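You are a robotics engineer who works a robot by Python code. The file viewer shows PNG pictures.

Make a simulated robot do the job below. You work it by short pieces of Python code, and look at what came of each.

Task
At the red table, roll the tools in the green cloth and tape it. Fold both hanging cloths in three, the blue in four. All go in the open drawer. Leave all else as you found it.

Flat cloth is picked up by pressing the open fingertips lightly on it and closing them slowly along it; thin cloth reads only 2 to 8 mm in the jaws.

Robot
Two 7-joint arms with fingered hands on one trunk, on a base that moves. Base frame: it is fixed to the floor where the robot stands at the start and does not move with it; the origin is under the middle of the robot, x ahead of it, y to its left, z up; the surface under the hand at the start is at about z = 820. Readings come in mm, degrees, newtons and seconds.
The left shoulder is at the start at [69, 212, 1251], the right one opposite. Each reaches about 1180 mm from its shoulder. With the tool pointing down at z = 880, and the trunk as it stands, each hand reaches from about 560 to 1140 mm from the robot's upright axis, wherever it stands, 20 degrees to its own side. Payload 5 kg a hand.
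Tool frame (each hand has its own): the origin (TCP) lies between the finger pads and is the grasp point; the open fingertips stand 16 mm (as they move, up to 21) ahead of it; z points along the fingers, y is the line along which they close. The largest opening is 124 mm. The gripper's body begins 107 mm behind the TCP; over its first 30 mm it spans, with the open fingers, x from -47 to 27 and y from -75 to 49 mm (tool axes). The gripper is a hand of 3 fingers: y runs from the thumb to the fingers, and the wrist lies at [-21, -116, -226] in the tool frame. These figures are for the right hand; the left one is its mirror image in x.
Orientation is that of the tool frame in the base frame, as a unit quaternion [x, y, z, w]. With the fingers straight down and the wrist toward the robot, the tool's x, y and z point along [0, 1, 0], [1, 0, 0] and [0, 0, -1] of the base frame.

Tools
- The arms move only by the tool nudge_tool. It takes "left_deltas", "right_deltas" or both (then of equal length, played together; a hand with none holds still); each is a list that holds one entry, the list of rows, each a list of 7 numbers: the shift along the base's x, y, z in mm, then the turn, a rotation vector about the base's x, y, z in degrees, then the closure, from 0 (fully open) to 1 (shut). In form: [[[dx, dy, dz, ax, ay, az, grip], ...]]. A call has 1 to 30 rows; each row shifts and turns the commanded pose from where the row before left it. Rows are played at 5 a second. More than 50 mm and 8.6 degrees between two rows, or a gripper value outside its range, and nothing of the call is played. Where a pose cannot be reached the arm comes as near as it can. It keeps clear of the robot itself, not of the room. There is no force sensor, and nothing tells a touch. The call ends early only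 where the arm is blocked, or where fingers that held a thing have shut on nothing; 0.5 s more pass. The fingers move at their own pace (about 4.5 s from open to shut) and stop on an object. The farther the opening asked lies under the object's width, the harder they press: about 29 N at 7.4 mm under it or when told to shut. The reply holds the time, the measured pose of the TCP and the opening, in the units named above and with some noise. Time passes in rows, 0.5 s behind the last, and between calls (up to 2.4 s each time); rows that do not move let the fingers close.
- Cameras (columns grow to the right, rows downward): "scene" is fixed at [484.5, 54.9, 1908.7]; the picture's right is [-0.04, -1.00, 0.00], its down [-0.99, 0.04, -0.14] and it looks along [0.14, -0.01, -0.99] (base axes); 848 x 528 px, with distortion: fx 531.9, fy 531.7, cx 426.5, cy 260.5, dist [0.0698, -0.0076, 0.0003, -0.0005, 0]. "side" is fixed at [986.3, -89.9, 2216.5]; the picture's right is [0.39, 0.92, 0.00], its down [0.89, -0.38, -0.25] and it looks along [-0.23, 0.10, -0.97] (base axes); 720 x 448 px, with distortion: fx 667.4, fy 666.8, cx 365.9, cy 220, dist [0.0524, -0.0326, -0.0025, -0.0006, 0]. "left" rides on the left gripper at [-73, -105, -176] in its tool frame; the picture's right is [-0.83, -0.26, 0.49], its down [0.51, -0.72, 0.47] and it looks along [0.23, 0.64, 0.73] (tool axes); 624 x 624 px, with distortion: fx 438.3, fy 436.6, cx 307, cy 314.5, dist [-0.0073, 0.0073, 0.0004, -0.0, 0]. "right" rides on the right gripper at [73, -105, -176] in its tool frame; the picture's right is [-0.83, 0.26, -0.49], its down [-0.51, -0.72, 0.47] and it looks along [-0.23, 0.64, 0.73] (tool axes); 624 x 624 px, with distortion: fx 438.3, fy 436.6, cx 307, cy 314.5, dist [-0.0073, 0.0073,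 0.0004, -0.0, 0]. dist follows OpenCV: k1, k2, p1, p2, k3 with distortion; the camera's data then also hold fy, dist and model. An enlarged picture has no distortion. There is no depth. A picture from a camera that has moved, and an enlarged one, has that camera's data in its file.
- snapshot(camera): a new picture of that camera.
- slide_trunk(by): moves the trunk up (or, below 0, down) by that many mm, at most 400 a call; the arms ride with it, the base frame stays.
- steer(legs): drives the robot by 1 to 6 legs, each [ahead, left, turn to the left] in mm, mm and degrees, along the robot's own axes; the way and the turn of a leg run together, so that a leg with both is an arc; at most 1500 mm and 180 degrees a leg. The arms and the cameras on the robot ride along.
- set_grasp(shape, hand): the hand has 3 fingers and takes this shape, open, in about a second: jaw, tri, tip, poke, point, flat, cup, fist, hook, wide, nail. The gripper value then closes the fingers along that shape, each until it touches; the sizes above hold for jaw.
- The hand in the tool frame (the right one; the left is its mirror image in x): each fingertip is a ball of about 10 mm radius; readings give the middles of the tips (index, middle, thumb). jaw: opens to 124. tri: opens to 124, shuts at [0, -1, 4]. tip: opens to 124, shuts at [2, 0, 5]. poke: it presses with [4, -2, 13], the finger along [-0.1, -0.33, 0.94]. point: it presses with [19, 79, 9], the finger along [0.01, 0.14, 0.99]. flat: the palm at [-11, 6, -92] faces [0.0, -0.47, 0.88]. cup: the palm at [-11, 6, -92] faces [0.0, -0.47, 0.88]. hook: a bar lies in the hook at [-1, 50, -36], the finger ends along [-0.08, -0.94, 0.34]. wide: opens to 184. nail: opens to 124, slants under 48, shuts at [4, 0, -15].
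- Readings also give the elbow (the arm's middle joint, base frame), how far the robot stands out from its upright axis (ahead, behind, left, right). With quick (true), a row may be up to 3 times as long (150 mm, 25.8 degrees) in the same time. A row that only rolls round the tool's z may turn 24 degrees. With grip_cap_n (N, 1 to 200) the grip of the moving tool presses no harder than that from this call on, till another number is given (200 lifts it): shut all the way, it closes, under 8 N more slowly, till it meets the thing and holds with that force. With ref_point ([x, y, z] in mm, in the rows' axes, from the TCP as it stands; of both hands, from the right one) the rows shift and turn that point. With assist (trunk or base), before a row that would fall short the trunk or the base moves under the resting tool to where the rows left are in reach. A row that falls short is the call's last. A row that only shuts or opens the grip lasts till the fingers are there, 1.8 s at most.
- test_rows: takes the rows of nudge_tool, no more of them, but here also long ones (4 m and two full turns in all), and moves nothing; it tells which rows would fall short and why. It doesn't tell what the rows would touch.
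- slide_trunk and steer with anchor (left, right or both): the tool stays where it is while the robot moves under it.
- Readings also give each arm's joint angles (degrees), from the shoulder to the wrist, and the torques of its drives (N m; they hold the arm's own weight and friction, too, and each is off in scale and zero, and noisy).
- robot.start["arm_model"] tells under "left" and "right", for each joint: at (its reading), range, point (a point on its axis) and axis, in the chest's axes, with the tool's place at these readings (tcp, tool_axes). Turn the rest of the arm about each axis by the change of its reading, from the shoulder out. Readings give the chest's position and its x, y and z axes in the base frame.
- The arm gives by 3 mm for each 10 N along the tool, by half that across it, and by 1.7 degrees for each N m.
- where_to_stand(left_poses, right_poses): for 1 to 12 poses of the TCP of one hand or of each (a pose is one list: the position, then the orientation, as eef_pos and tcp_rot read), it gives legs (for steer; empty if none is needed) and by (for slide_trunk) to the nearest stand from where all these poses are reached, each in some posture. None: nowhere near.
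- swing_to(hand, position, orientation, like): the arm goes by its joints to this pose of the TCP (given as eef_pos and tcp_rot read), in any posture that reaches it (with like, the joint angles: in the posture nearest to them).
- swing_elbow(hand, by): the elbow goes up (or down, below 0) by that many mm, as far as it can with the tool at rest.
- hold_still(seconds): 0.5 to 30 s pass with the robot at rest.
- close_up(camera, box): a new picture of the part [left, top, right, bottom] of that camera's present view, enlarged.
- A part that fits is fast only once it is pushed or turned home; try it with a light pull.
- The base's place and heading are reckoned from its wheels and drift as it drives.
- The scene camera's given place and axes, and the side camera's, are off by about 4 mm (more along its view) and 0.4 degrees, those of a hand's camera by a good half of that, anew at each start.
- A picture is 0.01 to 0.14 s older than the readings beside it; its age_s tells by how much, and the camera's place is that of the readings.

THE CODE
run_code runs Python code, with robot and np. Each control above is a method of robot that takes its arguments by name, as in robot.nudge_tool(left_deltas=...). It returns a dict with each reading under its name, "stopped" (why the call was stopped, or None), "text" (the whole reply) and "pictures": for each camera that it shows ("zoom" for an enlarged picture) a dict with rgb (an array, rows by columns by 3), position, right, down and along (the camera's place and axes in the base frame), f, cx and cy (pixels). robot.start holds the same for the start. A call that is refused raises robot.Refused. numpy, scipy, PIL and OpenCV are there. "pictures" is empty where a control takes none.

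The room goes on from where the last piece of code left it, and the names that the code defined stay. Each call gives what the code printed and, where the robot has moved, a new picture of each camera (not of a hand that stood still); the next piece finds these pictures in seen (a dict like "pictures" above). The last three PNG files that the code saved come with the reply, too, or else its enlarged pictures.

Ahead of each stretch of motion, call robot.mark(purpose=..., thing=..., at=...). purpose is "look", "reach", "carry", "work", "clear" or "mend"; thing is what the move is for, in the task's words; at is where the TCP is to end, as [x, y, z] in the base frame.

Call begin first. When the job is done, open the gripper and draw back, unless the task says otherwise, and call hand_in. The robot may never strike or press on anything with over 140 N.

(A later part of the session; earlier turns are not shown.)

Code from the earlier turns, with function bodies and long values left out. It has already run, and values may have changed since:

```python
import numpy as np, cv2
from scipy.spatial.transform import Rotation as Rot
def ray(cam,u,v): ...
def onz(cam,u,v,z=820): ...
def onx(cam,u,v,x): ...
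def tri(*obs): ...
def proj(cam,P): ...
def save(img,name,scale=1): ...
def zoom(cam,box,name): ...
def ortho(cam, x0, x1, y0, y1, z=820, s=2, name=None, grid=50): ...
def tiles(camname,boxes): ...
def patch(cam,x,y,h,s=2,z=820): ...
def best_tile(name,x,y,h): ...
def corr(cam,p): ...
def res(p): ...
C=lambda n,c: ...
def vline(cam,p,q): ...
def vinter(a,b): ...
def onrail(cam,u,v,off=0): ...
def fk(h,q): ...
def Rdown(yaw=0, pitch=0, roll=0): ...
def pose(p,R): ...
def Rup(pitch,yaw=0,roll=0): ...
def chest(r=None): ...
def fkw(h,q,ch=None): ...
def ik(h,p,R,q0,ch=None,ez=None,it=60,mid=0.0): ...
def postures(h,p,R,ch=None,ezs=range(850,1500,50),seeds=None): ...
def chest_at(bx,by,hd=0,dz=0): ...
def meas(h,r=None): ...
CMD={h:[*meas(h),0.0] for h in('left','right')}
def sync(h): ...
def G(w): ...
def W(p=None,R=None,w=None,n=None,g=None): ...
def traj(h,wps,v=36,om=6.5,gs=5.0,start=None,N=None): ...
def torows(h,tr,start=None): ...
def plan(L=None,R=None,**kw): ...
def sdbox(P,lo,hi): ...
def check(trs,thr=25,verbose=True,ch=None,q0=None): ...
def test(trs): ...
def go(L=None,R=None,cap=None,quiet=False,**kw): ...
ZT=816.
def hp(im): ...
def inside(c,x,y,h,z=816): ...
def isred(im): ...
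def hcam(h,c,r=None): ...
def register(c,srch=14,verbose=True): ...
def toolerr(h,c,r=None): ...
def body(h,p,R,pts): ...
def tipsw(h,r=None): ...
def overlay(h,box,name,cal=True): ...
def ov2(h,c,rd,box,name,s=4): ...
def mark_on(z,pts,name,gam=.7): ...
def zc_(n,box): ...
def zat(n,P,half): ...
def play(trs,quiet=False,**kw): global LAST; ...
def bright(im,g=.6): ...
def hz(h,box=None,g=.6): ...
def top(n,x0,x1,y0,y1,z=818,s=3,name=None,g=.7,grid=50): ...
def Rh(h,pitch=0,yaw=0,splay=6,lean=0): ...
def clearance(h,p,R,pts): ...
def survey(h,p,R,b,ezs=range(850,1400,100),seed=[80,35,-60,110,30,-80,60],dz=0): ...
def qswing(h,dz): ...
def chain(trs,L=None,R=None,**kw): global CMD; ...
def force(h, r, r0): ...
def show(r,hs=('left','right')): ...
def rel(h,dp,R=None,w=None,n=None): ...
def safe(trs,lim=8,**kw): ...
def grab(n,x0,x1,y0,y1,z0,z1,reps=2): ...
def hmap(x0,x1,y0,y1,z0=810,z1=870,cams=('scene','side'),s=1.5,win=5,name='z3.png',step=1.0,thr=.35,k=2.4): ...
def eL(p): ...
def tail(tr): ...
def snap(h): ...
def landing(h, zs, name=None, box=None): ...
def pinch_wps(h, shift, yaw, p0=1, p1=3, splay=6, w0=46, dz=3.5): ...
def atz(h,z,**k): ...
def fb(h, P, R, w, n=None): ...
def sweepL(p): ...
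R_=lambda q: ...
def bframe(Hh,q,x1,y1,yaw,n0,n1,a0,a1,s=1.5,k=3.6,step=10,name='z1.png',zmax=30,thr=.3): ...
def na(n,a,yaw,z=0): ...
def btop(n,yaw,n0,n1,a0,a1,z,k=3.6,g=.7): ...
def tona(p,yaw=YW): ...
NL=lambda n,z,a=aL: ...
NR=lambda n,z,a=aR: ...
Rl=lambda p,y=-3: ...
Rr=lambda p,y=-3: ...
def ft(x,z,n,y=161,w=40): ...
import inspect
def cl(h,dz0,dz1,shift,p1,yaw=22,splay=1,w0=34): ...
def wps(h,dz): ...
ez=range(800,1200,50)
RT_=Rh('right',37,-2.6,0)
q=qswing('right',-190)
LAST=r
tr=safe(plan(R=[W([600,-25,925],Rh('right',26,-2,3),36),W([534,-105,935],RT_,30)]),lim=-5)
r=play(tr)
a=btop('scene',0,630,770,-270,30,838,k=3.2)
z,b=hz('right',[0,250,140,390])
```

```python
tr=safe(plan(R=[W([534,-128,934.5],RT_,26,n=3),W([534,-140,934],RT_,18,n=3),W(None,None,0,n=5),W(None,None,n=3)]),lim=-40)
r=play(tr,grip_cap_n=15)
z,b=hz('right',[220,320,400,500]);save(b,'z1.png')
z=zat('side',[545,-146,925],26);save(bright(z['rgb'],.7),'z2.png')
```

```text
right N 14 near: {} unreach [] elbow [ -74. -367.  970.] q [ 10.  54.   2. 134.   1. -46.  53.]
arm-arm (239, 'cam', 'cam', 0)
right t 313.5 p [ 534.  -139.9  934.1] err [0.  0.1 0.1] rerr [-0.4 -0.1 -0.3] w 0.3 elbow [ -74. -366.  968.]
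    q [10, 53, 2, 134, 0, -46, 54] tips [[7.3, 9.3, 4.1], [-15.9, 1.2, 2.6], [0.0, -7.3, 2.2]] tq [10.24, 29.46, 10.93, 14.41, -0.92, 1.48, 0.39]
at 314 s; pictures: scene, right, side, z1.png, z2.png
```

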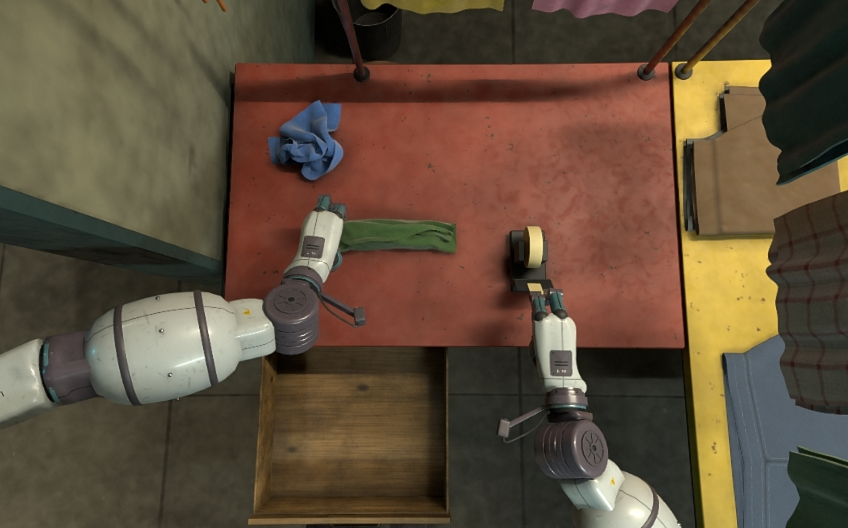

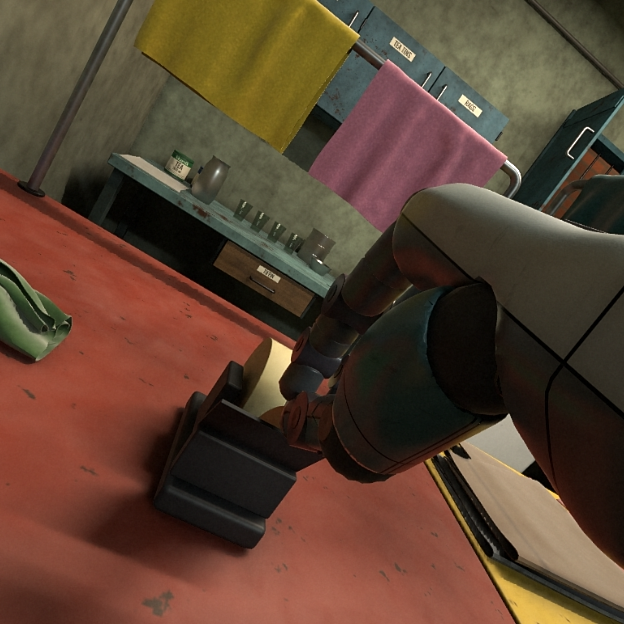

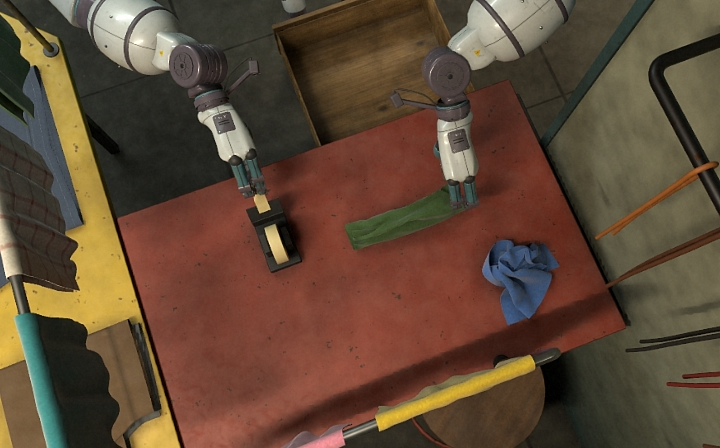

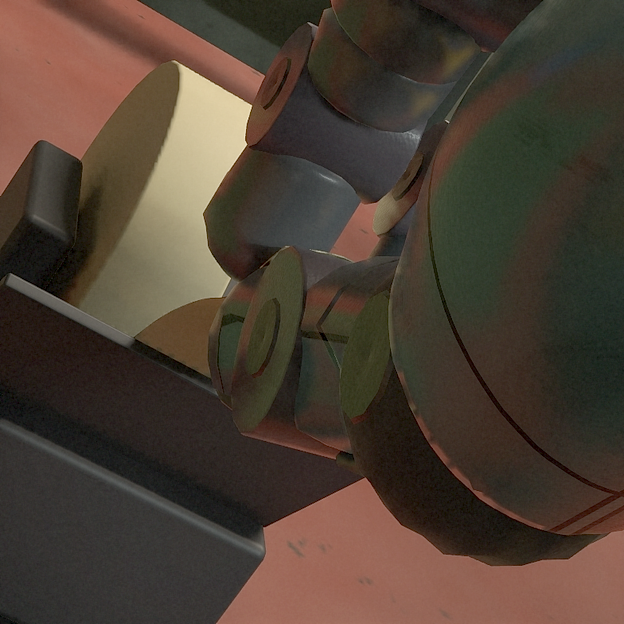

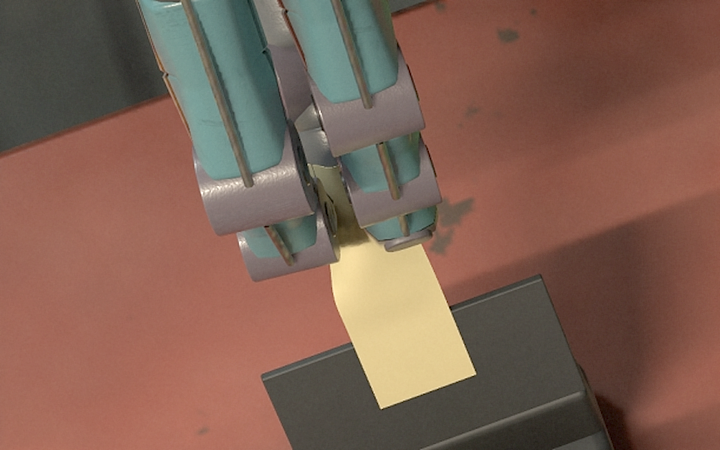

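```python
robot.mark(purpose='carry',thing='tape strip',at=[600,20,960])
tr=safe(plan(R=[W([549,-141,943],Rh('right',32,-2.6,0),n=3),W([567,-142,949],Rh('right',27,-2.6,0),n=3),W([582,-142,964],Rh('right',27,-2.6,0),n=4),W([588,-135,982],Rh('right',30,-2,0),n=3)]),lim=-40)
r=play(tr)
z=zat('side',[590,-140,940],30);save(bright(z['rgb'],.7),'z2.png')
z,b=hz('right',[160,300,400,540]);save(b,'z1.png')
```

```text
right N 13 near: {'postY2': (-11, 'fore', 5), 'sidecloth': (23, 'fore', 10)} unreach [] elbow [  21. -395. 1013.] q [ 30.  60.  -8. 130.  18. -56.  50.]
arm-arm (228, 'cam', 'cam', 12)
right t 314.8 p [ 548.  -140.   941.1] err [-40.   -5.  -40.9] rerr [-0.5 -2.4 -1. ] w 0.0 elbow [ -39. -384.  990.]
    q [16, 57, -2, 133, 8, -51, 52] tips [[7.3, 9.3, 4.1], [-15.9, 1.2, 2.6], [0.0, -7.3, 2.2]] tq [12.58, 30.31, 11.87, 11.95, -1.16, 1.57, 0.21]
STOPPED stopped in row 5 (right hand): the arm was blocked; the commanded pose is now the measured one ['stopped in row 5 (right hand): the arm was blocked; the commanded pose is now the measured one']
at 315 s; pictures: scene, right, side, z2.png, z1.png
```

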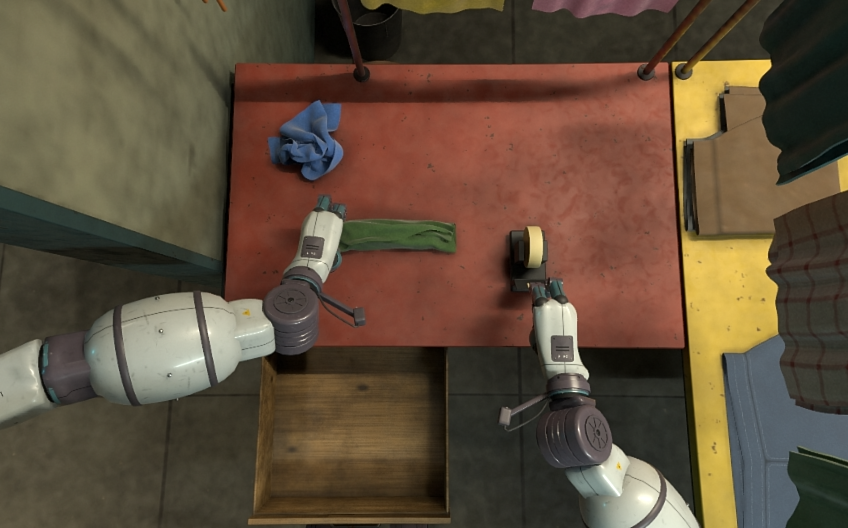

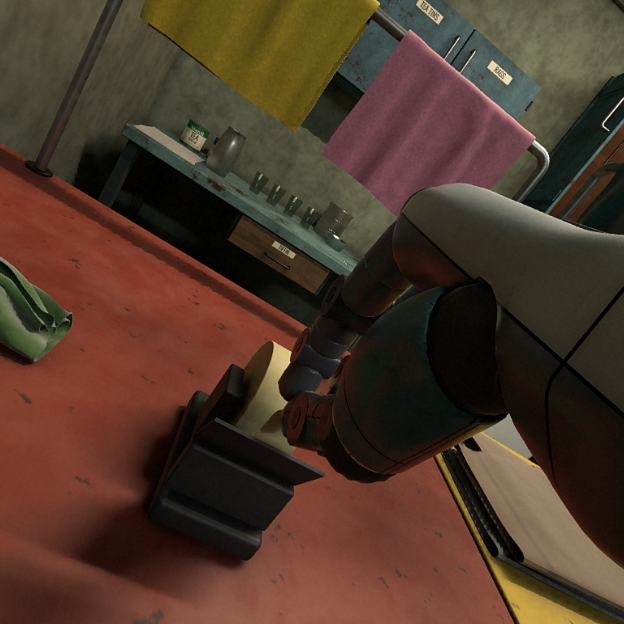

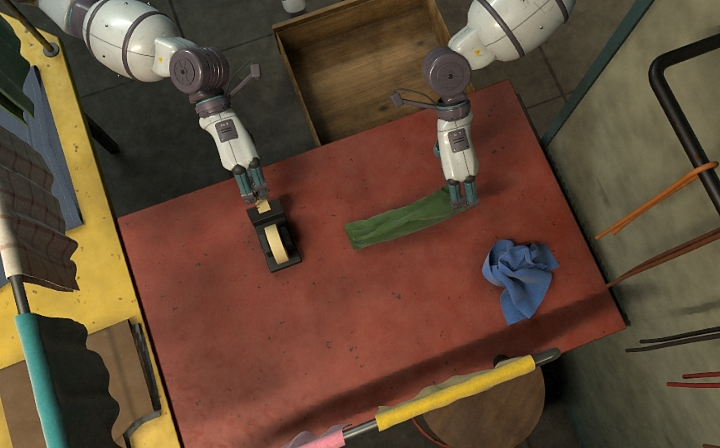

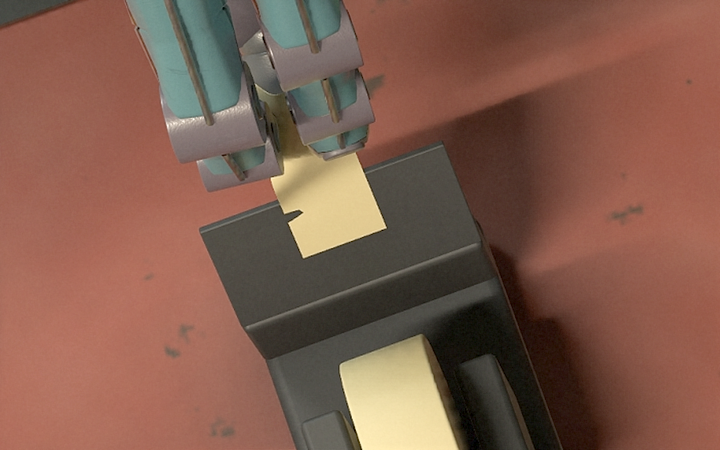

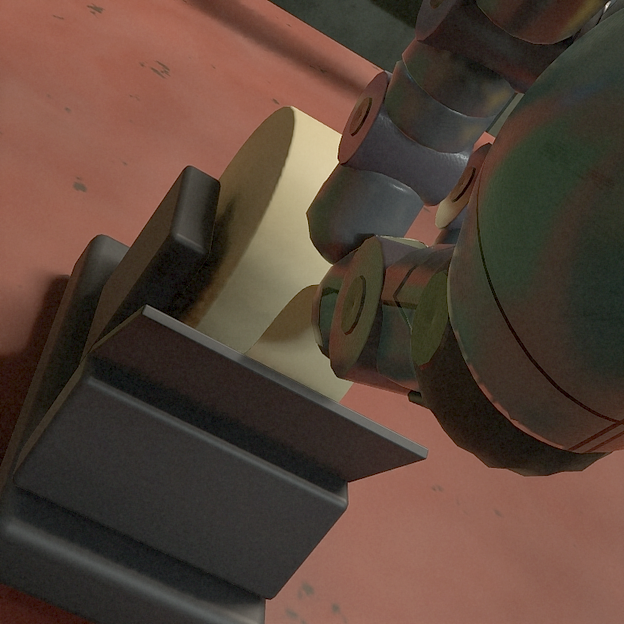

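```python
def safe(trs,lim=8,ign=(),**kw):
    import io,contextlib,re
    b=io.StringIO()
    with contextlib.redirect_stdout(b):check(trs,**kw)
    s=b.getvalue();print(s,end='')
    bad=[(k,int(v)) for k,v in re.findall(r"'(\w+)': \((-?\d+),",s) if k not in ign and int(v)<(lim if k!='table' else 4)]
    aa=int(re.search(r'arm-arm \((-?\d+)',s).group(1))
    if bad or aa<8 or re.search(r'unreach \[\d',s): raise RuntimeError(f'not safe {bad} {aa}')
    return trs
print(CMD['right'][0],CMD['right'][2])
s0=robot.start['pictures'];
a=s0['scene']['rgb'][:,660:];b=snap('scene')['rgb'][:,660:]
c=s0['side']['rgb'][:,:160];d=snap('side')['rgb'][:,:160]
pad=lambda im:np.pad(im,((0,528-im.shape[0]),(0,0),(0,0)))
save(bright(np.hstack([a,b,pad(c),pad(d)]),.7),'z1.png',1.6)
for dz in(-90,-120):
    q=qswing('right',dz)
    tr=plan(R=[W([567,-141,948],Rh('right',30,-2.6,0),n=3),W([580,-140,964],Rh('right',30,-2.6,0),n=4),W([586,-125,980],Rh('right',33,-2,0),n=3)])
    check(tr,q0={'right':q},thr=60)
```

```text
[ 548.  -140.   941.1] 1.0
right N 10 near: {'tape': (42, 'thumb', 2)} unreach [] elbow [  10. -312.  906.] q [ 27.  44.   1. 131.  17. -59.  33.]
arm-arm (221, 'cam', 'cam', 9)
right N 10 near: {'tape': (42, 'thumb', 2)} unreach [] elbow [  13. -277.  876.] q [ 27.  38.   4. 131.  18. -60.  26.]
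arm-arm (221, 'cam', 'cam', 9)
at 315 s; pictures: z1.png
```

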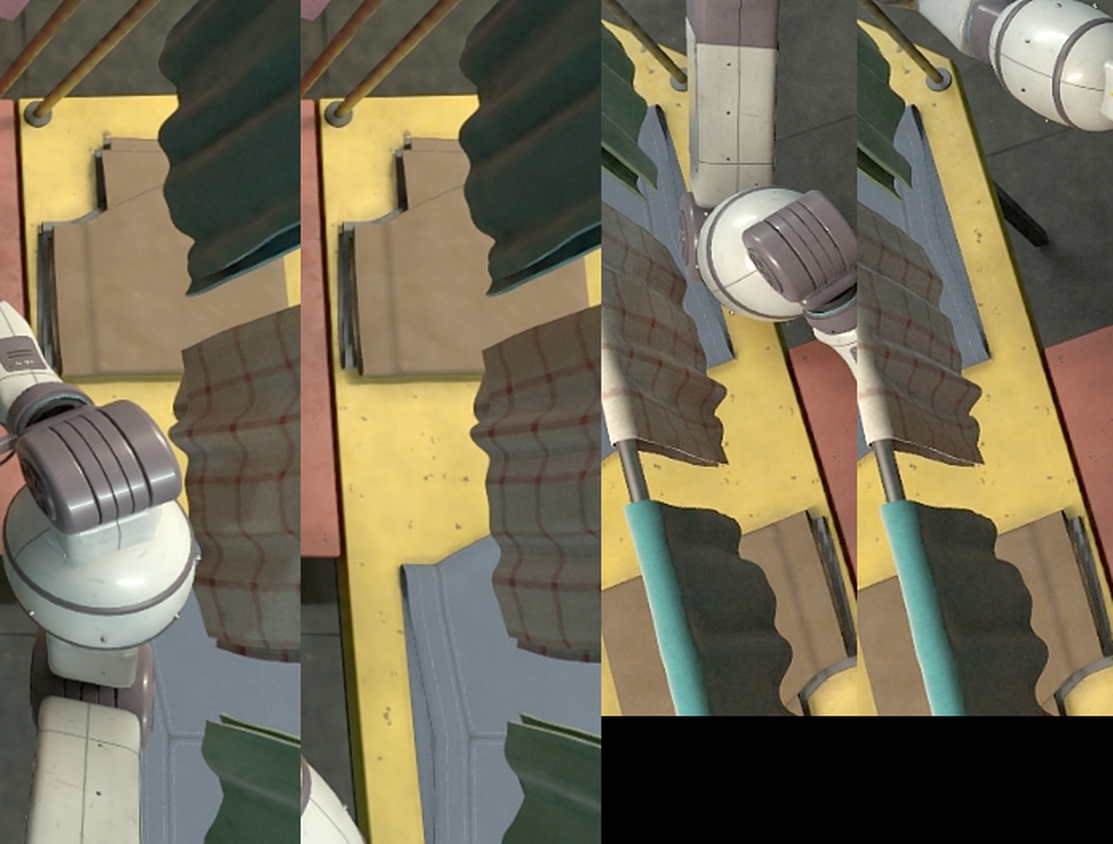

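```python
robot.mark(purpose='mend',thing='elbow away from the neighbour\'s post',at=[548,-140,941])
r=robot.swing_elbow(hand='right',by=-90);LAST=r;show(r,['right']);sync('right')
robot.mark(purpose='carry',thing='tape strip',at=[586,-125,980])
tr=safe(plan(R=[W([567,-141,948],Rh('right',30,-2.6,0),n=3),W([580,-140,964],Rh('right',30,-2.6,0),n=4),W([586,-125,980],Rh('right',33,-2,0),n=3)]),ign=('tape','disp'))
r=play(tr)
z=zat('side',[590,-135,945],30);save(bright(z['rgb'],.7),'z2.png')
z,b=hz('right',[160,300,400,540]);save(b,'z1.png')
```

```text
right t 316.1 p [ 548.4 -140.6  940.9] err [ 0.4 -0.6 -0.2] rerr [0.  0.1 0.2] w 0.0 elbow [ -49. -313.  905.]
    q [17, 44, 6, 133, 14, -54, 34] tips [[8.1, 8.4, 4.4], [-15.0, 2.4, 3.6], [0.0, -7.3, 2.2]] tq [11.79, 27.28, 10.06, 13.45, -0.93, 1.85, 0.26]
right N 10 near: {} unreach [] elbow [  10. -318.  911.] q [ 27.  45.   1. 131.  16. -58.  34.]
arm-arm (221, 'cam', 'cam', 9)
right t 318.5 p [ 586.4 -125.   980.3] err [0.4 0.  0.3] rerr [-0.  -0.2 -0.3] w 0.0 elbow [  10. -315.  908.]
    q [27, 44, 1, 131, 16, -58, 34] tips [[8.1, 8.4, 4.4], [-15.0, 2.4, 3.6], [0.0, -7.3, 2.2]] tq [15.63, 26.84, 10.54, 11.83, -0.6, 1.85, 0.3]
at 319 s; pictures: scene, right, side, z2.png, z1.png
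```

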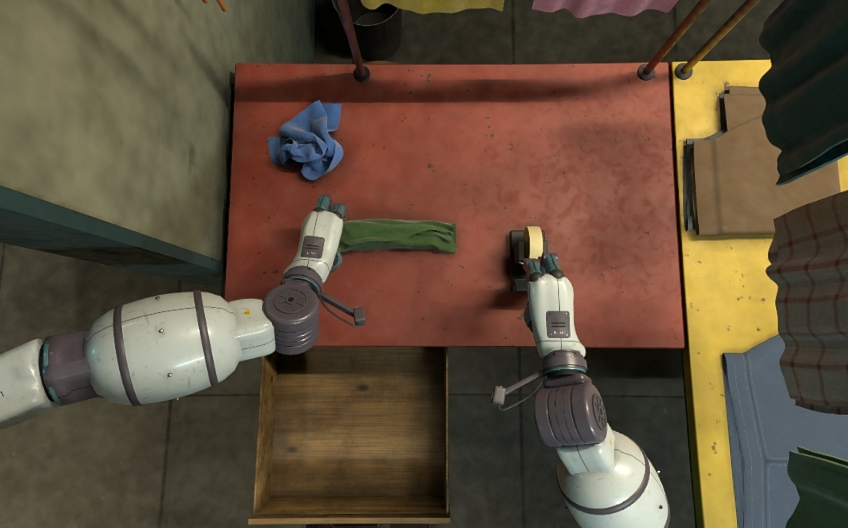

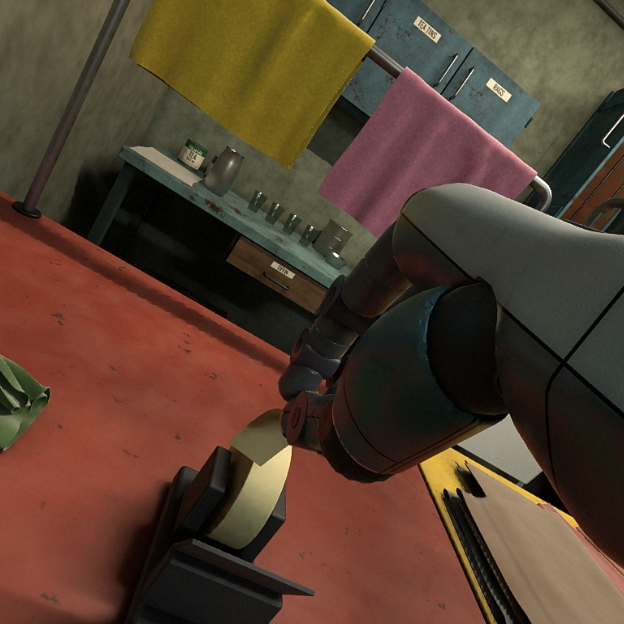

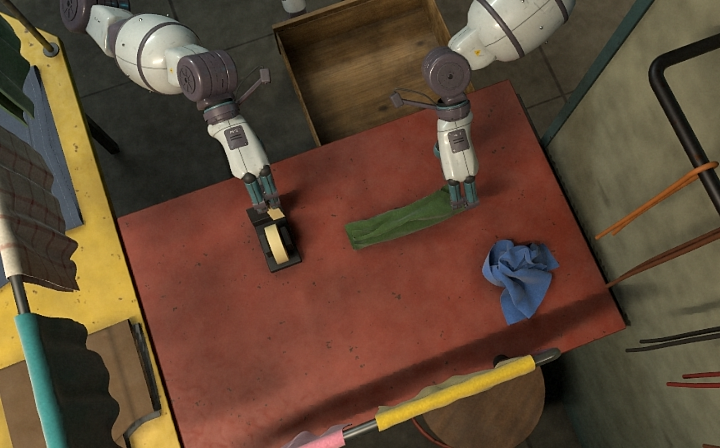

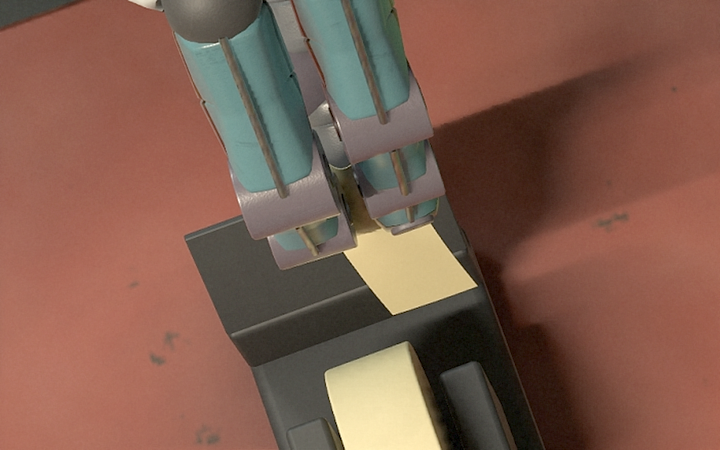

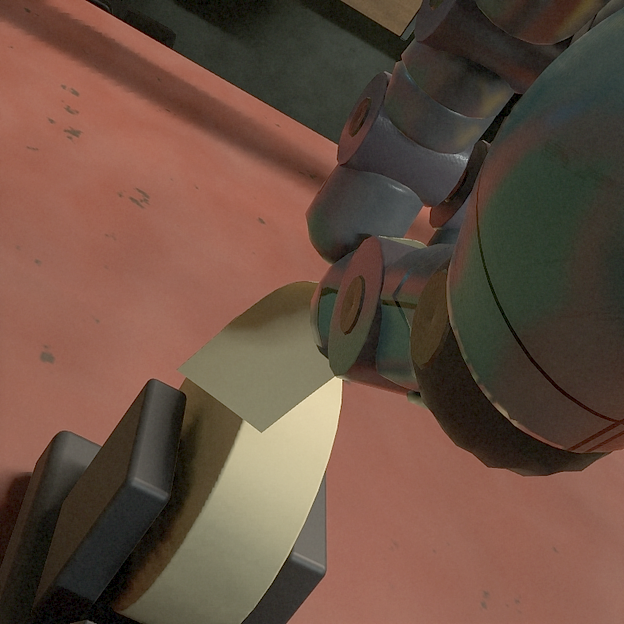

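```python
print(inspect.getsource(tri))
zs=zat('side',[590,-135,945],30);zr,_=hz('right',[160,300,400,540])
p,R=meas('right')
for us,ur in[((477,288),(179,369)),((396,314),(261,432))]:
    o=tri([zs,zr],[us,ur]) if len(inspect.signature(tri).parameters)==2 else tri(zs,us,zr,ur)
    print(o);P=o[0] if isinstance(o,tuple) else o
    print('tool',(R.T@(P-p)).round(1))
```

```text
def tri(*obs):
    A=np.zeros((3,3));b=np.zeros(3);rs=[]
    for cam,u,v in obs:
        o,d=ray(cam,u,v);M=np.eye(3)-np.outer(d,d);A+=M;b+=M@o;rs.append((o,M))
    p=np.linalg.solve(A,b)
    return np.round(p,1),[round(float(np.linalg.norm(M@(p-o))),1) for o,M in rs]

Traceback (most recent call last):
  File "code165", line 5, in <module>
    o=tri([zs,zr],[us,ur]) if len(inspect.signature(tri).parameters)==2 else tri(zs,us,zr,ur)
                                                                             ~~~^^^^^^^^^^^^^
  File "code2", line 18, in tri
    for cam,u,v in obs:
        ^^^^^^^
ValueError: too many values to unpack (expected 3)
at 319 s; pictures: 650_zoom.png, 651_zoom.png
```

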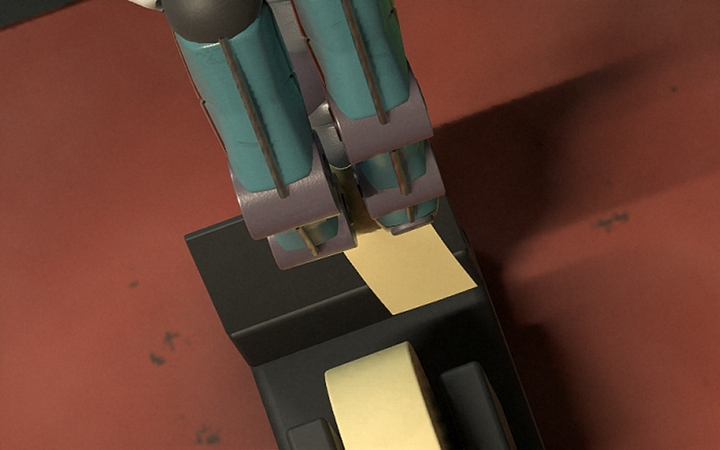

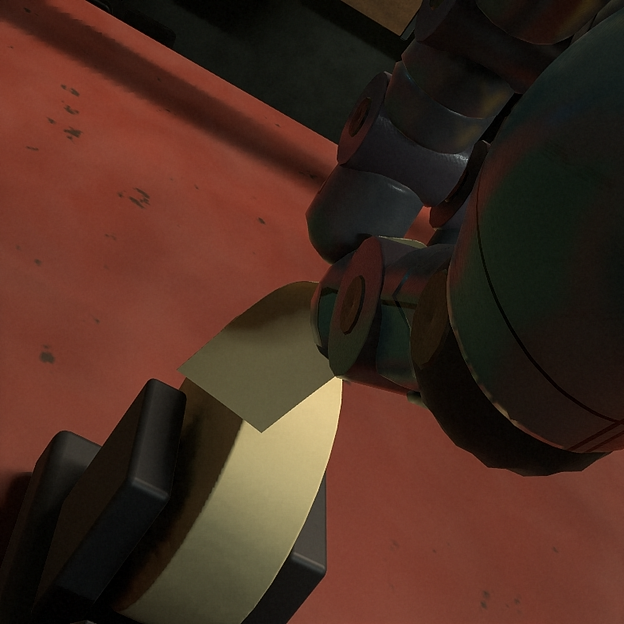

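```python
for us,ur in[((477,288),(179,369)),((396,314),(261,432))]:
    P,e=tri((zs,*us),(zr,*ur));print(P,e,'tool',(R.T@(P-p)).round(1))
Hh,q,im=hmap(645,740,70,220,k=6,win=2.5,thr=.3,z0=810,z1=870,name='z3.png')
for y in(110,125,140,155,170,185,200):
    print(y,[ (x,int(Hh[int((740-x)*1.5),int((220-y)*1.5)]-ZT) if q[int((740-x)*1.5),int((220-y)*1.5)]>.45 else None) for x in range(655,731,5)])
z,a=hz('left',[330,240,620,530],g=.55);save(a,'z1.png')
```

```text
[ 611.9 -112.9  924.2] [1.0, 1.0] tool [13.1 -9.8 60.6]
[ 609.1 -135.8  920.6] [0.7, 0.7] tool [ -9.9 -13.4  62.6]
110 [(655, -2), (660, 9), (665, 9), (670, 53), (675, 37), (680, 36), (685, -3), (690, 26), (695, 26), (700, 1), (705, 44), (710, None), (715, 15), (720, 6), (725, 6), (730, None)]
125 [(655, -1), (660, 3), (665, 4), (670, 43), (675, 43), (680, -5), (685, -6), (690, 23), (695, 3), (700, 3), (705, 41), (710, None), (715, 11), (720, 9), (725, 8), (730, None)]
140 [(655, -1), (660, 1), (665, 1), (670, 41), (675, 43), (680, -4), (685, -5), (690, -6), (695, 21), (700, None), (705, 38), (710, 37), (715, 4), (720, 10), (725, 10), (730, 36)]
155 [(655, 2), (660, 3), (665, 47), (670, 48), (675, None), (680, 1), (685, 6), (690, None), (695, None), (700, 42), (705, 37), (710, 33), (715, 31), (720, 10), (725, 10), (730, 10)]
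170 [(655, 3), (660, 3), (665, 28), (670, 50), (675, 9), (680, 7), (685, 37), (690, 36), (695, 40), (700, 41), (705, 2), (710, 32), (715, -4), (720, -6), (725, 8), (730, 8)]
185 [(655, 3), (660, 4), (665, 47), (670, None), (675, 4), (680, 3), (685, 36), (690, 37), (695, 37), (700, 37), (705, 37), (710, 28), (715, 28), (720, 30), (725, 7), (730, 9)]
200 [(655, 38), (660, 36), (665, None), (670, -6), (675, 4), (680, 17), (685, 35), (690, 35), (695, 34), (700, 34), (705, 32), (710, 31), (715, 25), (720, 25), (725, 7), (730, 8)]
at 319 s; pictures: z3.png, z1.png
```

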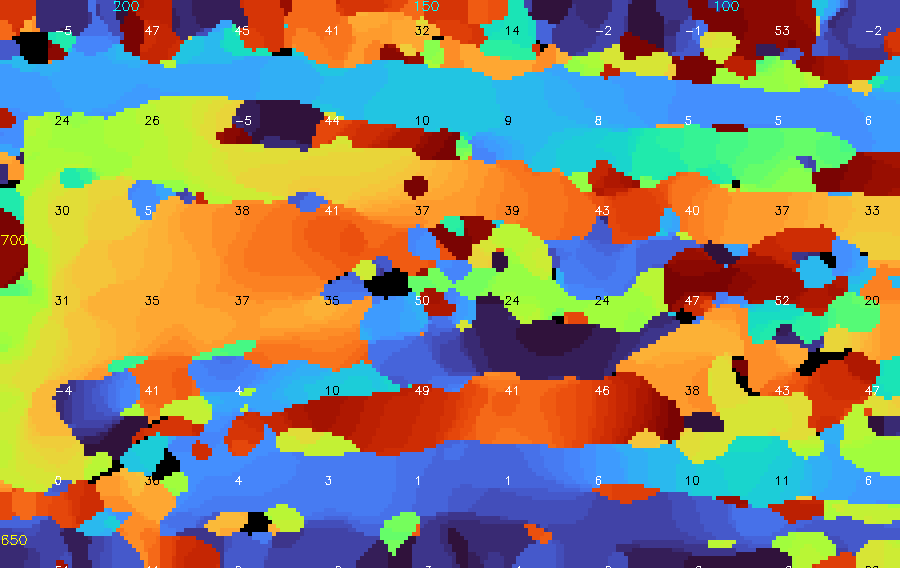

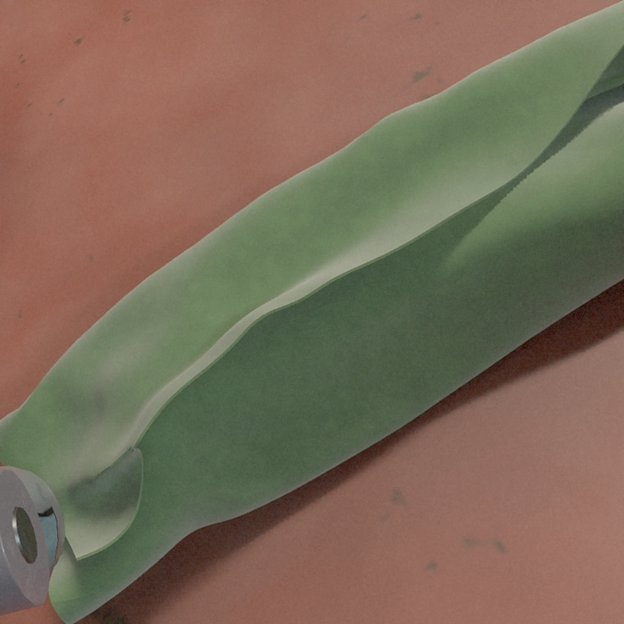

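```python
RLAY=Rh('right',58,0,0)
for yaw,pit,lean in[(-45,30,0),(-45,20,0),(-55,30,0),(-60,35,0),(-70,40,0),(-40,15,15),(-20,5,25),(0,0,30)]:
    Rl=Rh('left',pit,yaw,0,lean)
    tr=plan(L=[W([700,200,900],Rl,0),W([700,159,868],Rl,0)],R=[W([620,40,950],Rh('right',48,0,0)),W([655,148,905],RLAY),W([652,148,861],RLAY)])
    print(yaw,pit,lean);check(tr)
```

```text
-45 30 0
left N 13 near: {} unreach [] elbow [ 374.  689. 1170.] q [ 106.   35. -107.   99.   -2.  -21.   88.]
right N 13 near: {'drR': (-3, 'fore', 10), 'drF': (-15, 'fore', 10)} unreach [] elbow [-17.  24. 771.] q [ 24.   0. -14. 112. -46. -20.  43.]
arm-arm (25, 'palm', 'fing', 12)
-45 20 0
left N 13 near: {'wall': (23, 'fore', 9)} unreach [] elbow [ 399.  659. 1234.] q [ 116.   31. -116.   97.   22.  -21.   75.]
right N 13 near: {'drR': (-3, 'fore', 10), 'drF': (-15, 'fore', 10)} unreach [] elbow [-17.  24. 771.] q [ 24.   0. -14. 112. -46. -20.  43.]
arm-arm (26, 'thumb', 'fing', 12)
-55 30 0
left N 13 near: {'wall': (13, 'fore', 10)} unreach [] elbow [ 374.  691. 1174.] q [ 107.   35. -107.   94.    2.   -7.   81.]
right N 13 near: {'drR': (-3, 'fore', 10), 'drF': (-15, 'fore', 10)} unreach [] elbow [-17.  24. 771.] q [ 24.   0. -14. 112. -46. -20.  43.]
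arm-arm (37, 'palm', 'fing', 12)
-60 35 0
left N 13 near: {'wall': (8, 'fore', 11)} unreach [] elbow [ 358.  700. 1133.] q [100.  37. -99.  92.  -7.   2.  82.]
right N 13 near: {'drR': (-3, 'fore', 10), 'drF': (-15, 'fore', 10)} unreach [] elbow [-17.  24. 771.] q [ 24.   0. -14. 112. -46. -20.  43.]
arm-arm (43, 'fing', 'fing', 12)
-70 40 0
left N 14 near: {'wall': (-17, 'fore', 10)} unreach [] elbow [ 350.  694. 1098.] q [ 94.  36. -92.  85. -10.  18.  78.]
right N 14 near: {'drR': (-3, 'fore', 11), 'drF': (-15, 'fore', 10)} unreach [] elbow [-17.  24. 771.] q [ 24.   0. -14. 112. -46. -20.  42.]
arm-arm (45, 'fing', 'fing', 13)
-40 15 15
left N 13 near: {'wall': (-7, 'fore', 9)} unreach [] elbow [ 408.  640. 1271.] q [ 122.   28. -124.   91.   49.   -7.   67.]
right N 13 near: {'drR': (-3, 'fore', 10), 'drF': (-15, 'fore', 10)} unreach [] elbow [-17.  24. 771.] q [ 24.   0. -14. 112. -46. -20.  43.]
arm-arm (41, 'thumb', 'fing', 12)
-20 5 25
left N 13 near: {'wall': (2, 'fore', 9)} unreach [] elbow [ 400.  656. 1232.] q [ 116.   30. -114.   93.   56.  -23.   76.]
right N 13 near: {'drR': (-3, 'fore', 10), 'drF': (-15, 'fore', 10)} unreach [] elbow [-17.  24. 771.] q [ 24.   0. -14. 112. -46. -20.  43.]
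arm-arm (37, 'thumb', 'fing', 12)
0 0 30
left N 13 near: {} unreach [] elbow [ 391.  666. 1186.] q [ 109.   32. -104.   97.   41.  -39.  101.]
right N 13 near: {'drR': (-3, 'fore', 10), 'drF': (-15, 'fore', 10)} unreach [] elbow [-17.  24. 771.] q [ 24.   0. -14. 112. -46. -20.  43.]
arm-arm (26, 'thumb', 'fing', 12)
at 319 s; pictures: none, as the robot has not moved
```

```python
def jpath(h,q1,q0=None,n=21,ch=None):
    q0=np.array(LAST[h+'_joint angles'] if q0 is None else q0,float);o='left' if h=='right' else 'right'
    po,Ro,ptso,_=fkw(o,np.array(LAST[o+'_joint angles'],float),ch);So,nmo=body(o,po,Ro,ptso)
    worst={};aa=1e9;P=[]
    for t in np.linspace(0,1,n):
        p,R,pts,_=fkw(h,q0+(np.array(q1)-q0)*t,ch);P.append(p)
        for k,v in clearance(h,p,R,pts).items():
            if v<worst.get(k,(99,))[0]:worst[k]=(v,round(t,2))
        S,nm=body(h,p,R,pts);d=np.linalg.norm(S[:,None,:3]-So[None,:,:3],axis=2)-S[:,None,3]-So[None,:,3];aa=min(aa,d.min())
    print('near',worst,'arm-arm',round(aa),'\n',np.array(P)[::4].round().tolist())
RLAY=Rh('right',58,0,0)
pA=np.array([650,110,935.])
for ez in(1000,1050):
    q1,ep,er,pts=ik('right',pA,RLAY,LAST['right_joint angles'],None,ez);print(q1.round(),ep,er,pts[3].round())
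    jpath('right',q1)
    old=list(CMD['right']);CMD['right']=[pA,RLAY,1.0]
    Rl=Rh('left',30,-48,0)
    tr=plan(L=[W([700,200,900],Rl,0),W([700,159,868],Rl,0)],R=[W([655,148,905],RLAY),W([652,148,861],RLAY)])
    check(tr,q0={'right':q1});CMD['right']=old
```

```text
[ 69.  48. -74. 120. -44. -69.  95.] 1.4569350063950938e-05 2.9477591266284698e-06 [ 211. -311. 1000.]
near {} arm-arm 26 
 [[586.0, -126.0, 980.0], [617.0, -67.0, 962.0], [638.0, -13.0, 951.0], [651.0, 35.0, 944.0], [655.0, 76.0, 939.0], [650.0, 110.0, 935.0]]
left N 13 near: {} unreach [] elbow [ 373.  691. 1170.] q [ 106.   35. -107.   98.   -1.  -17.   86.]
right N 13 near: {} unreach [] elbow [ 217. -270.  959.] q [ 65.  41. -77. 112. -51. -70.  99.]
arm-arm (29, 'palm', 'fing', 12)
[ 80.  49. -88. 120. -41. -75. 101.] 3.5889804750207454e-06 1.8995313014624272e-06 [ 247. -317. 1050.]
near {} arm-arm 23 
 [[586.0, -126.0, 980.0], [619.0, -50.0, 963.0], [640.0, 14.0, 952.0], [651.0, 63.0, 945.0], [654.0, 95.0, 939.0], [650.0, 110.0, 935.0]]
left N 13 near: {} unreach [] elbow [ 373.  691. 1170.] q [ 106.   35. -107.   98.   -1.  -17.   86.]
right N 13 near: {} unreach [] elbow [ 260. -275. 1006.] q [ 76.  42. -91. 112. -47. -76. 105.]
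arm-arm (29, 'palm', 'fing', 12)
at 319 s; pictures: none, as the robot has not moved
```

```python
pA=np.array([648,100,935.])
q1,ep,er,pts=ik('right',pA,RLAY,LAST['right_joint angles'],None,1020);jpath('right',q1)
robot.mark(purpose='carry',thing='tape strip',at=[658,148,905])
r=robot.swing_to(hand='right',position=pA.tolist(),orientation=Rot.from_matrix(RLAY).as_quat().tolist(),like=q1.tolist());LAST=r
CMD['right'][0]=pA.copy();CMD['right'][1]=RLAY;show(r,['right']);sync('right')
RPL=Rh('left',30,-48,0)
tr=safe(plan(L=[W([695,235,895],Rh('left',22,-24,3),22),W([700,215,895],RPL,0)],R=[W([660,149,906],RLAY)]))
r=play(tr)
z,a=hz('left',[260,250,560,550],g=.6);z,b=hz('right',[130,290,400,560]);save(np.hstack([a,b]),'z1.png')
z=zat('side',[690,150,860],32);save(bright(z['rgb'],.7),'z2.png')
```

```text
near {} arm-arm 34 
 [[586.0, -126.0, 980.0], [617.0, -63.0, 964.0], [638.0, -8.0, 953.0], [650.0, 38.0, 946.0], [654.0, 74.0, 940.0], [648.0, 100.0, 935.0]]
right t 322.1 p [647.2 100.6 934.7] err [-0.8  0.6 -0.3] rerr [0.  0.2 0. ] w 0.0 elbow [ 226. -323. 1033.]
    q [75, 50, -82, 120, -42, -72, 99] tips [[8.1, 8.4, 4.4], [-15.0, 2.4, 3.6], [0.0, -7.3, 2.2]] tq [25.85, 11.58, 12.7, 11.62, -1.96, -0.21, 0.19]
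left N 11 near: {} unreach [] elbow [ 350.  732. 1200.] q [ 110.   41. -109.  101.    0.  -13.   86.]
right N 11 near: {} unreach [] elbow [ 251. -280. 1003.] q [ 74.  43. -83. 115. -45. -74.  99.]
arm-arm (38, 'cam', 'palm', 0)
left t 324.9 p [699.6 214.9 894.5] err [-0.4 -0.1 -0.5] rerr [ 0.1 -0.1  0.5] w 0.0 elbow [ 349.  732. 1197.]
    q [110, 41, -108, 101, 1, -14, 85] tips [[-9.0, 7.5, 5.1], [15.8, 5.6, 5.1], [0.1, -7.2, 3.0]] tq [50.45, 1.71, 14.78, 2.1, -0.02, 0.2, -0.22]
right t 324.9 p [660.7 148.8 906.5] err [ 0.7 -0.2  0.5] rerr [-0.1 -0.3  0. ] w 0.0 elbow [ 251. -280. 1002.]
    q [74, 43, -83, 115, -45, -74, 99] tips [[8.1, 8.4, 4.4], [-15.0, 2.4, 3.6], [0.0, -7.3, 2.2]] tq [26.73, 8.54, 12.72, 11.71, -1.91, -0.14, 0.32]
at 325 s; pictures: scene, right, left, side, z1.png, z2.png
```

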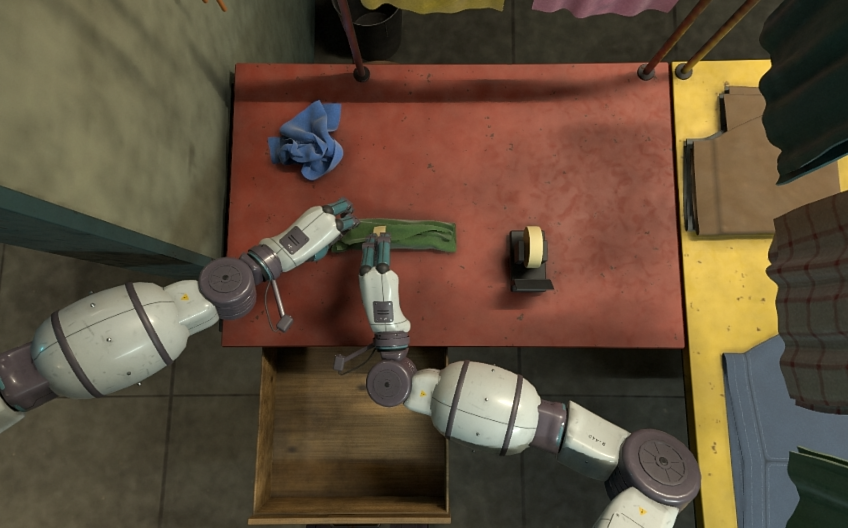

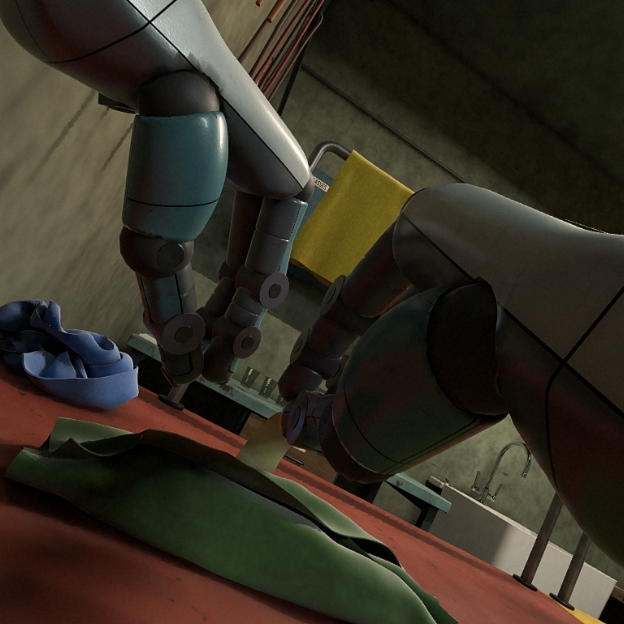

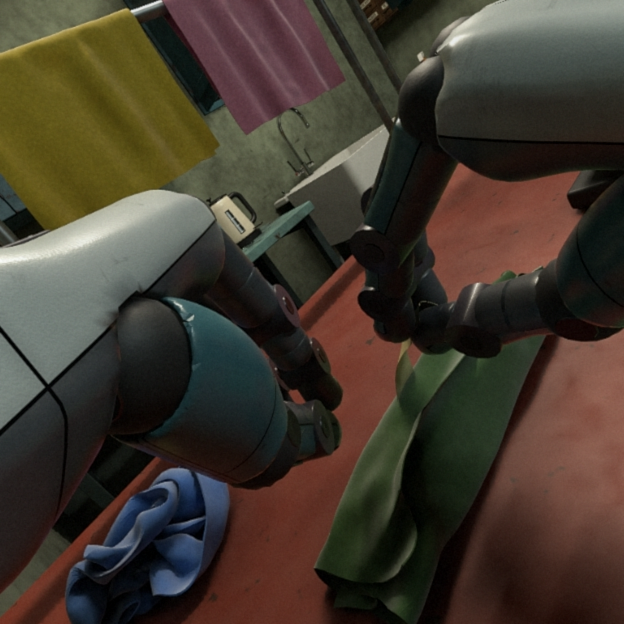

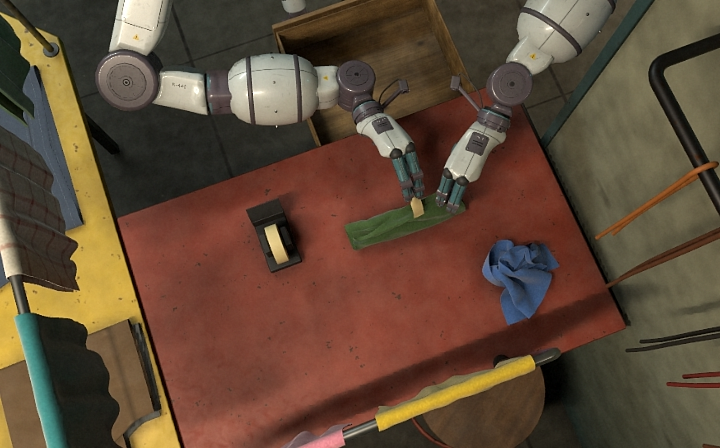

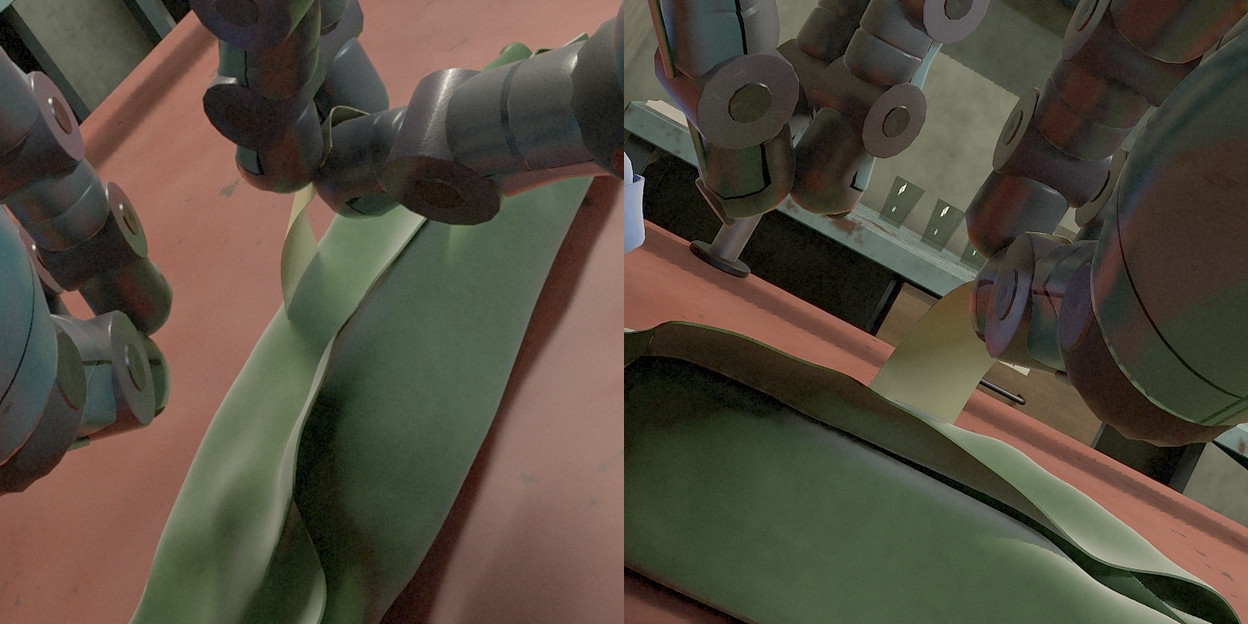

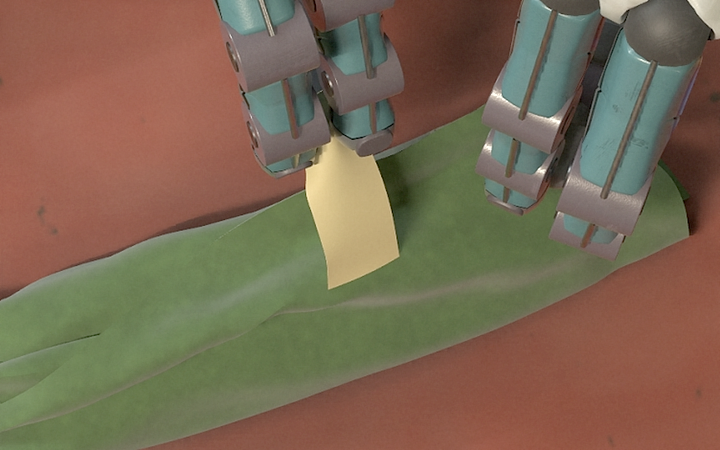

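```python
zs=zat('side',[690,150,860],32);zl,a=hz('left',[370,320,470,420],g=.55);save(a,'z1.png')
zc=zat('scene',[690,150,860],16);save(bright(zc['rgb'],.7),'z2.png')
for u in[(398,257),(329,289)]:
    for zz in(852,858,864):print(u,onz(zs,*u,zz))
```

```text
(398, 257) [700.01015209 157.56603163 852.        ]
(398, 257) [701.27028256 156.47119148 858.        ]
(398, 257) [702.53041302 155.37635133 864.        ]
(329, 289) [700.96646011 134.32484397 852.        ]
(329, 289) [702.22238315 133.33225708 858.        ]
(329, 289) [703.47830619 132.33967019 864.        ]
at 325 s; pictures: z1.png, z2.png
```

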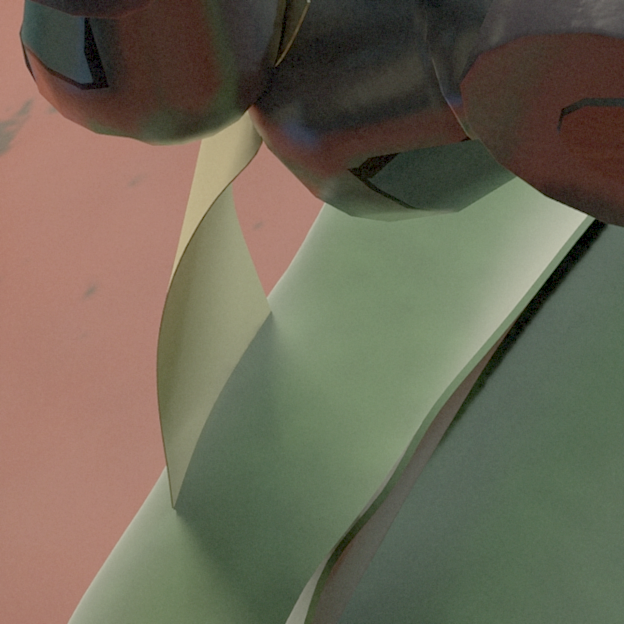

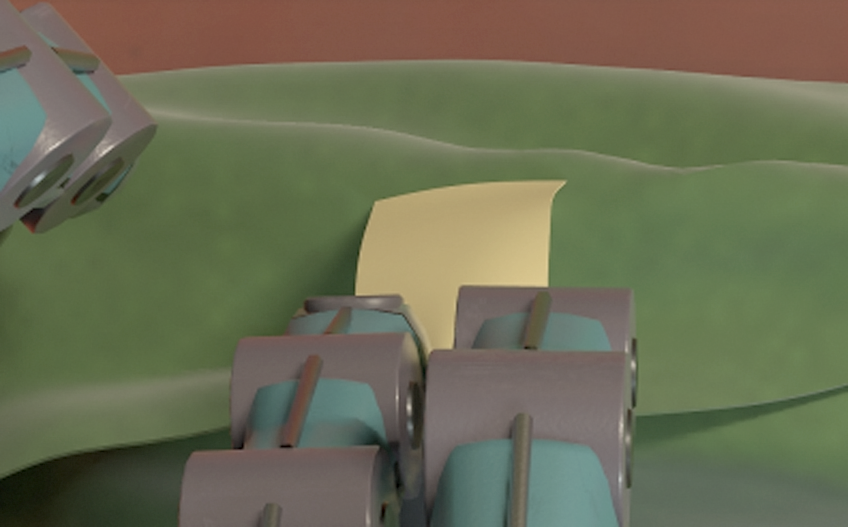

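```python
robot.mark(purpose='work',thing='tape strip: lay it across the roll\'s loose edge',at=[650,148,872])
tr=safe(plan(L=[W([703,190,893],RPL,0,n=6)],R=[W([655,148,888],RLAY,n=3),W([650,148,872],RLAY,n=3)]))
r=play(tr)
z,a=hz('left',[300,290,500,490],g=.55);z,b=hz('right',[130,290,400,560]);save(np.hstack([a,b]),'z1.png')
zs=zat('side',[690,150,860],32);save(bright(zs['rgb'],.7),'z2.png')
```

```text
left N 6 near: {} unreach [] elbow [ 362.  714. 1194.] q [ 110.   39. -108.  100.    1.  -15.   85.]
right N 6 near: {} unreach [] elbow [ 242. -277.  989.] q [ 72.  42. -84. 113. -48. -74. 101.]
arm-arm (60, 'fing', 'fing', 3)
left t 327.4 p [702.4 189.9 892.8] err [-0.6 -0.1 -0.2] rerr [ 0.2 -0.2 -0.1] w 0.0 elbow [ 362.  714. 1194.]
    q [109, 39, -108, 100, 2, -15, 85] tips [[-8.9, 6.6, 5.2], [16.0, 5.0, 4.6], [0.4, -7.6, 1.8]] tq [52.51, 1.56, 14.62, 2.09, -0.01, 0.23, -0.25]
right t 327.4 p [650.4 147.8 872.1] err [ 0.4 -0.2  0.1] rerr [ 0.  -0.4  0. ] w 0.0 elbow [ 241. -277.  988.]
    q [72, 42, -84, 113, -49, -74, 102] tips [[8.1, 8.4, 4.4], [-15.0, 2.4, 3.6], [0.0, -7.3, 2.2]] tq [26.18, 10.06, 12.02, 12.3, -1.72, -0.45, 0.25]
at 327 s; pictures: scene, right, left, side, z1.png, z2.png
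```

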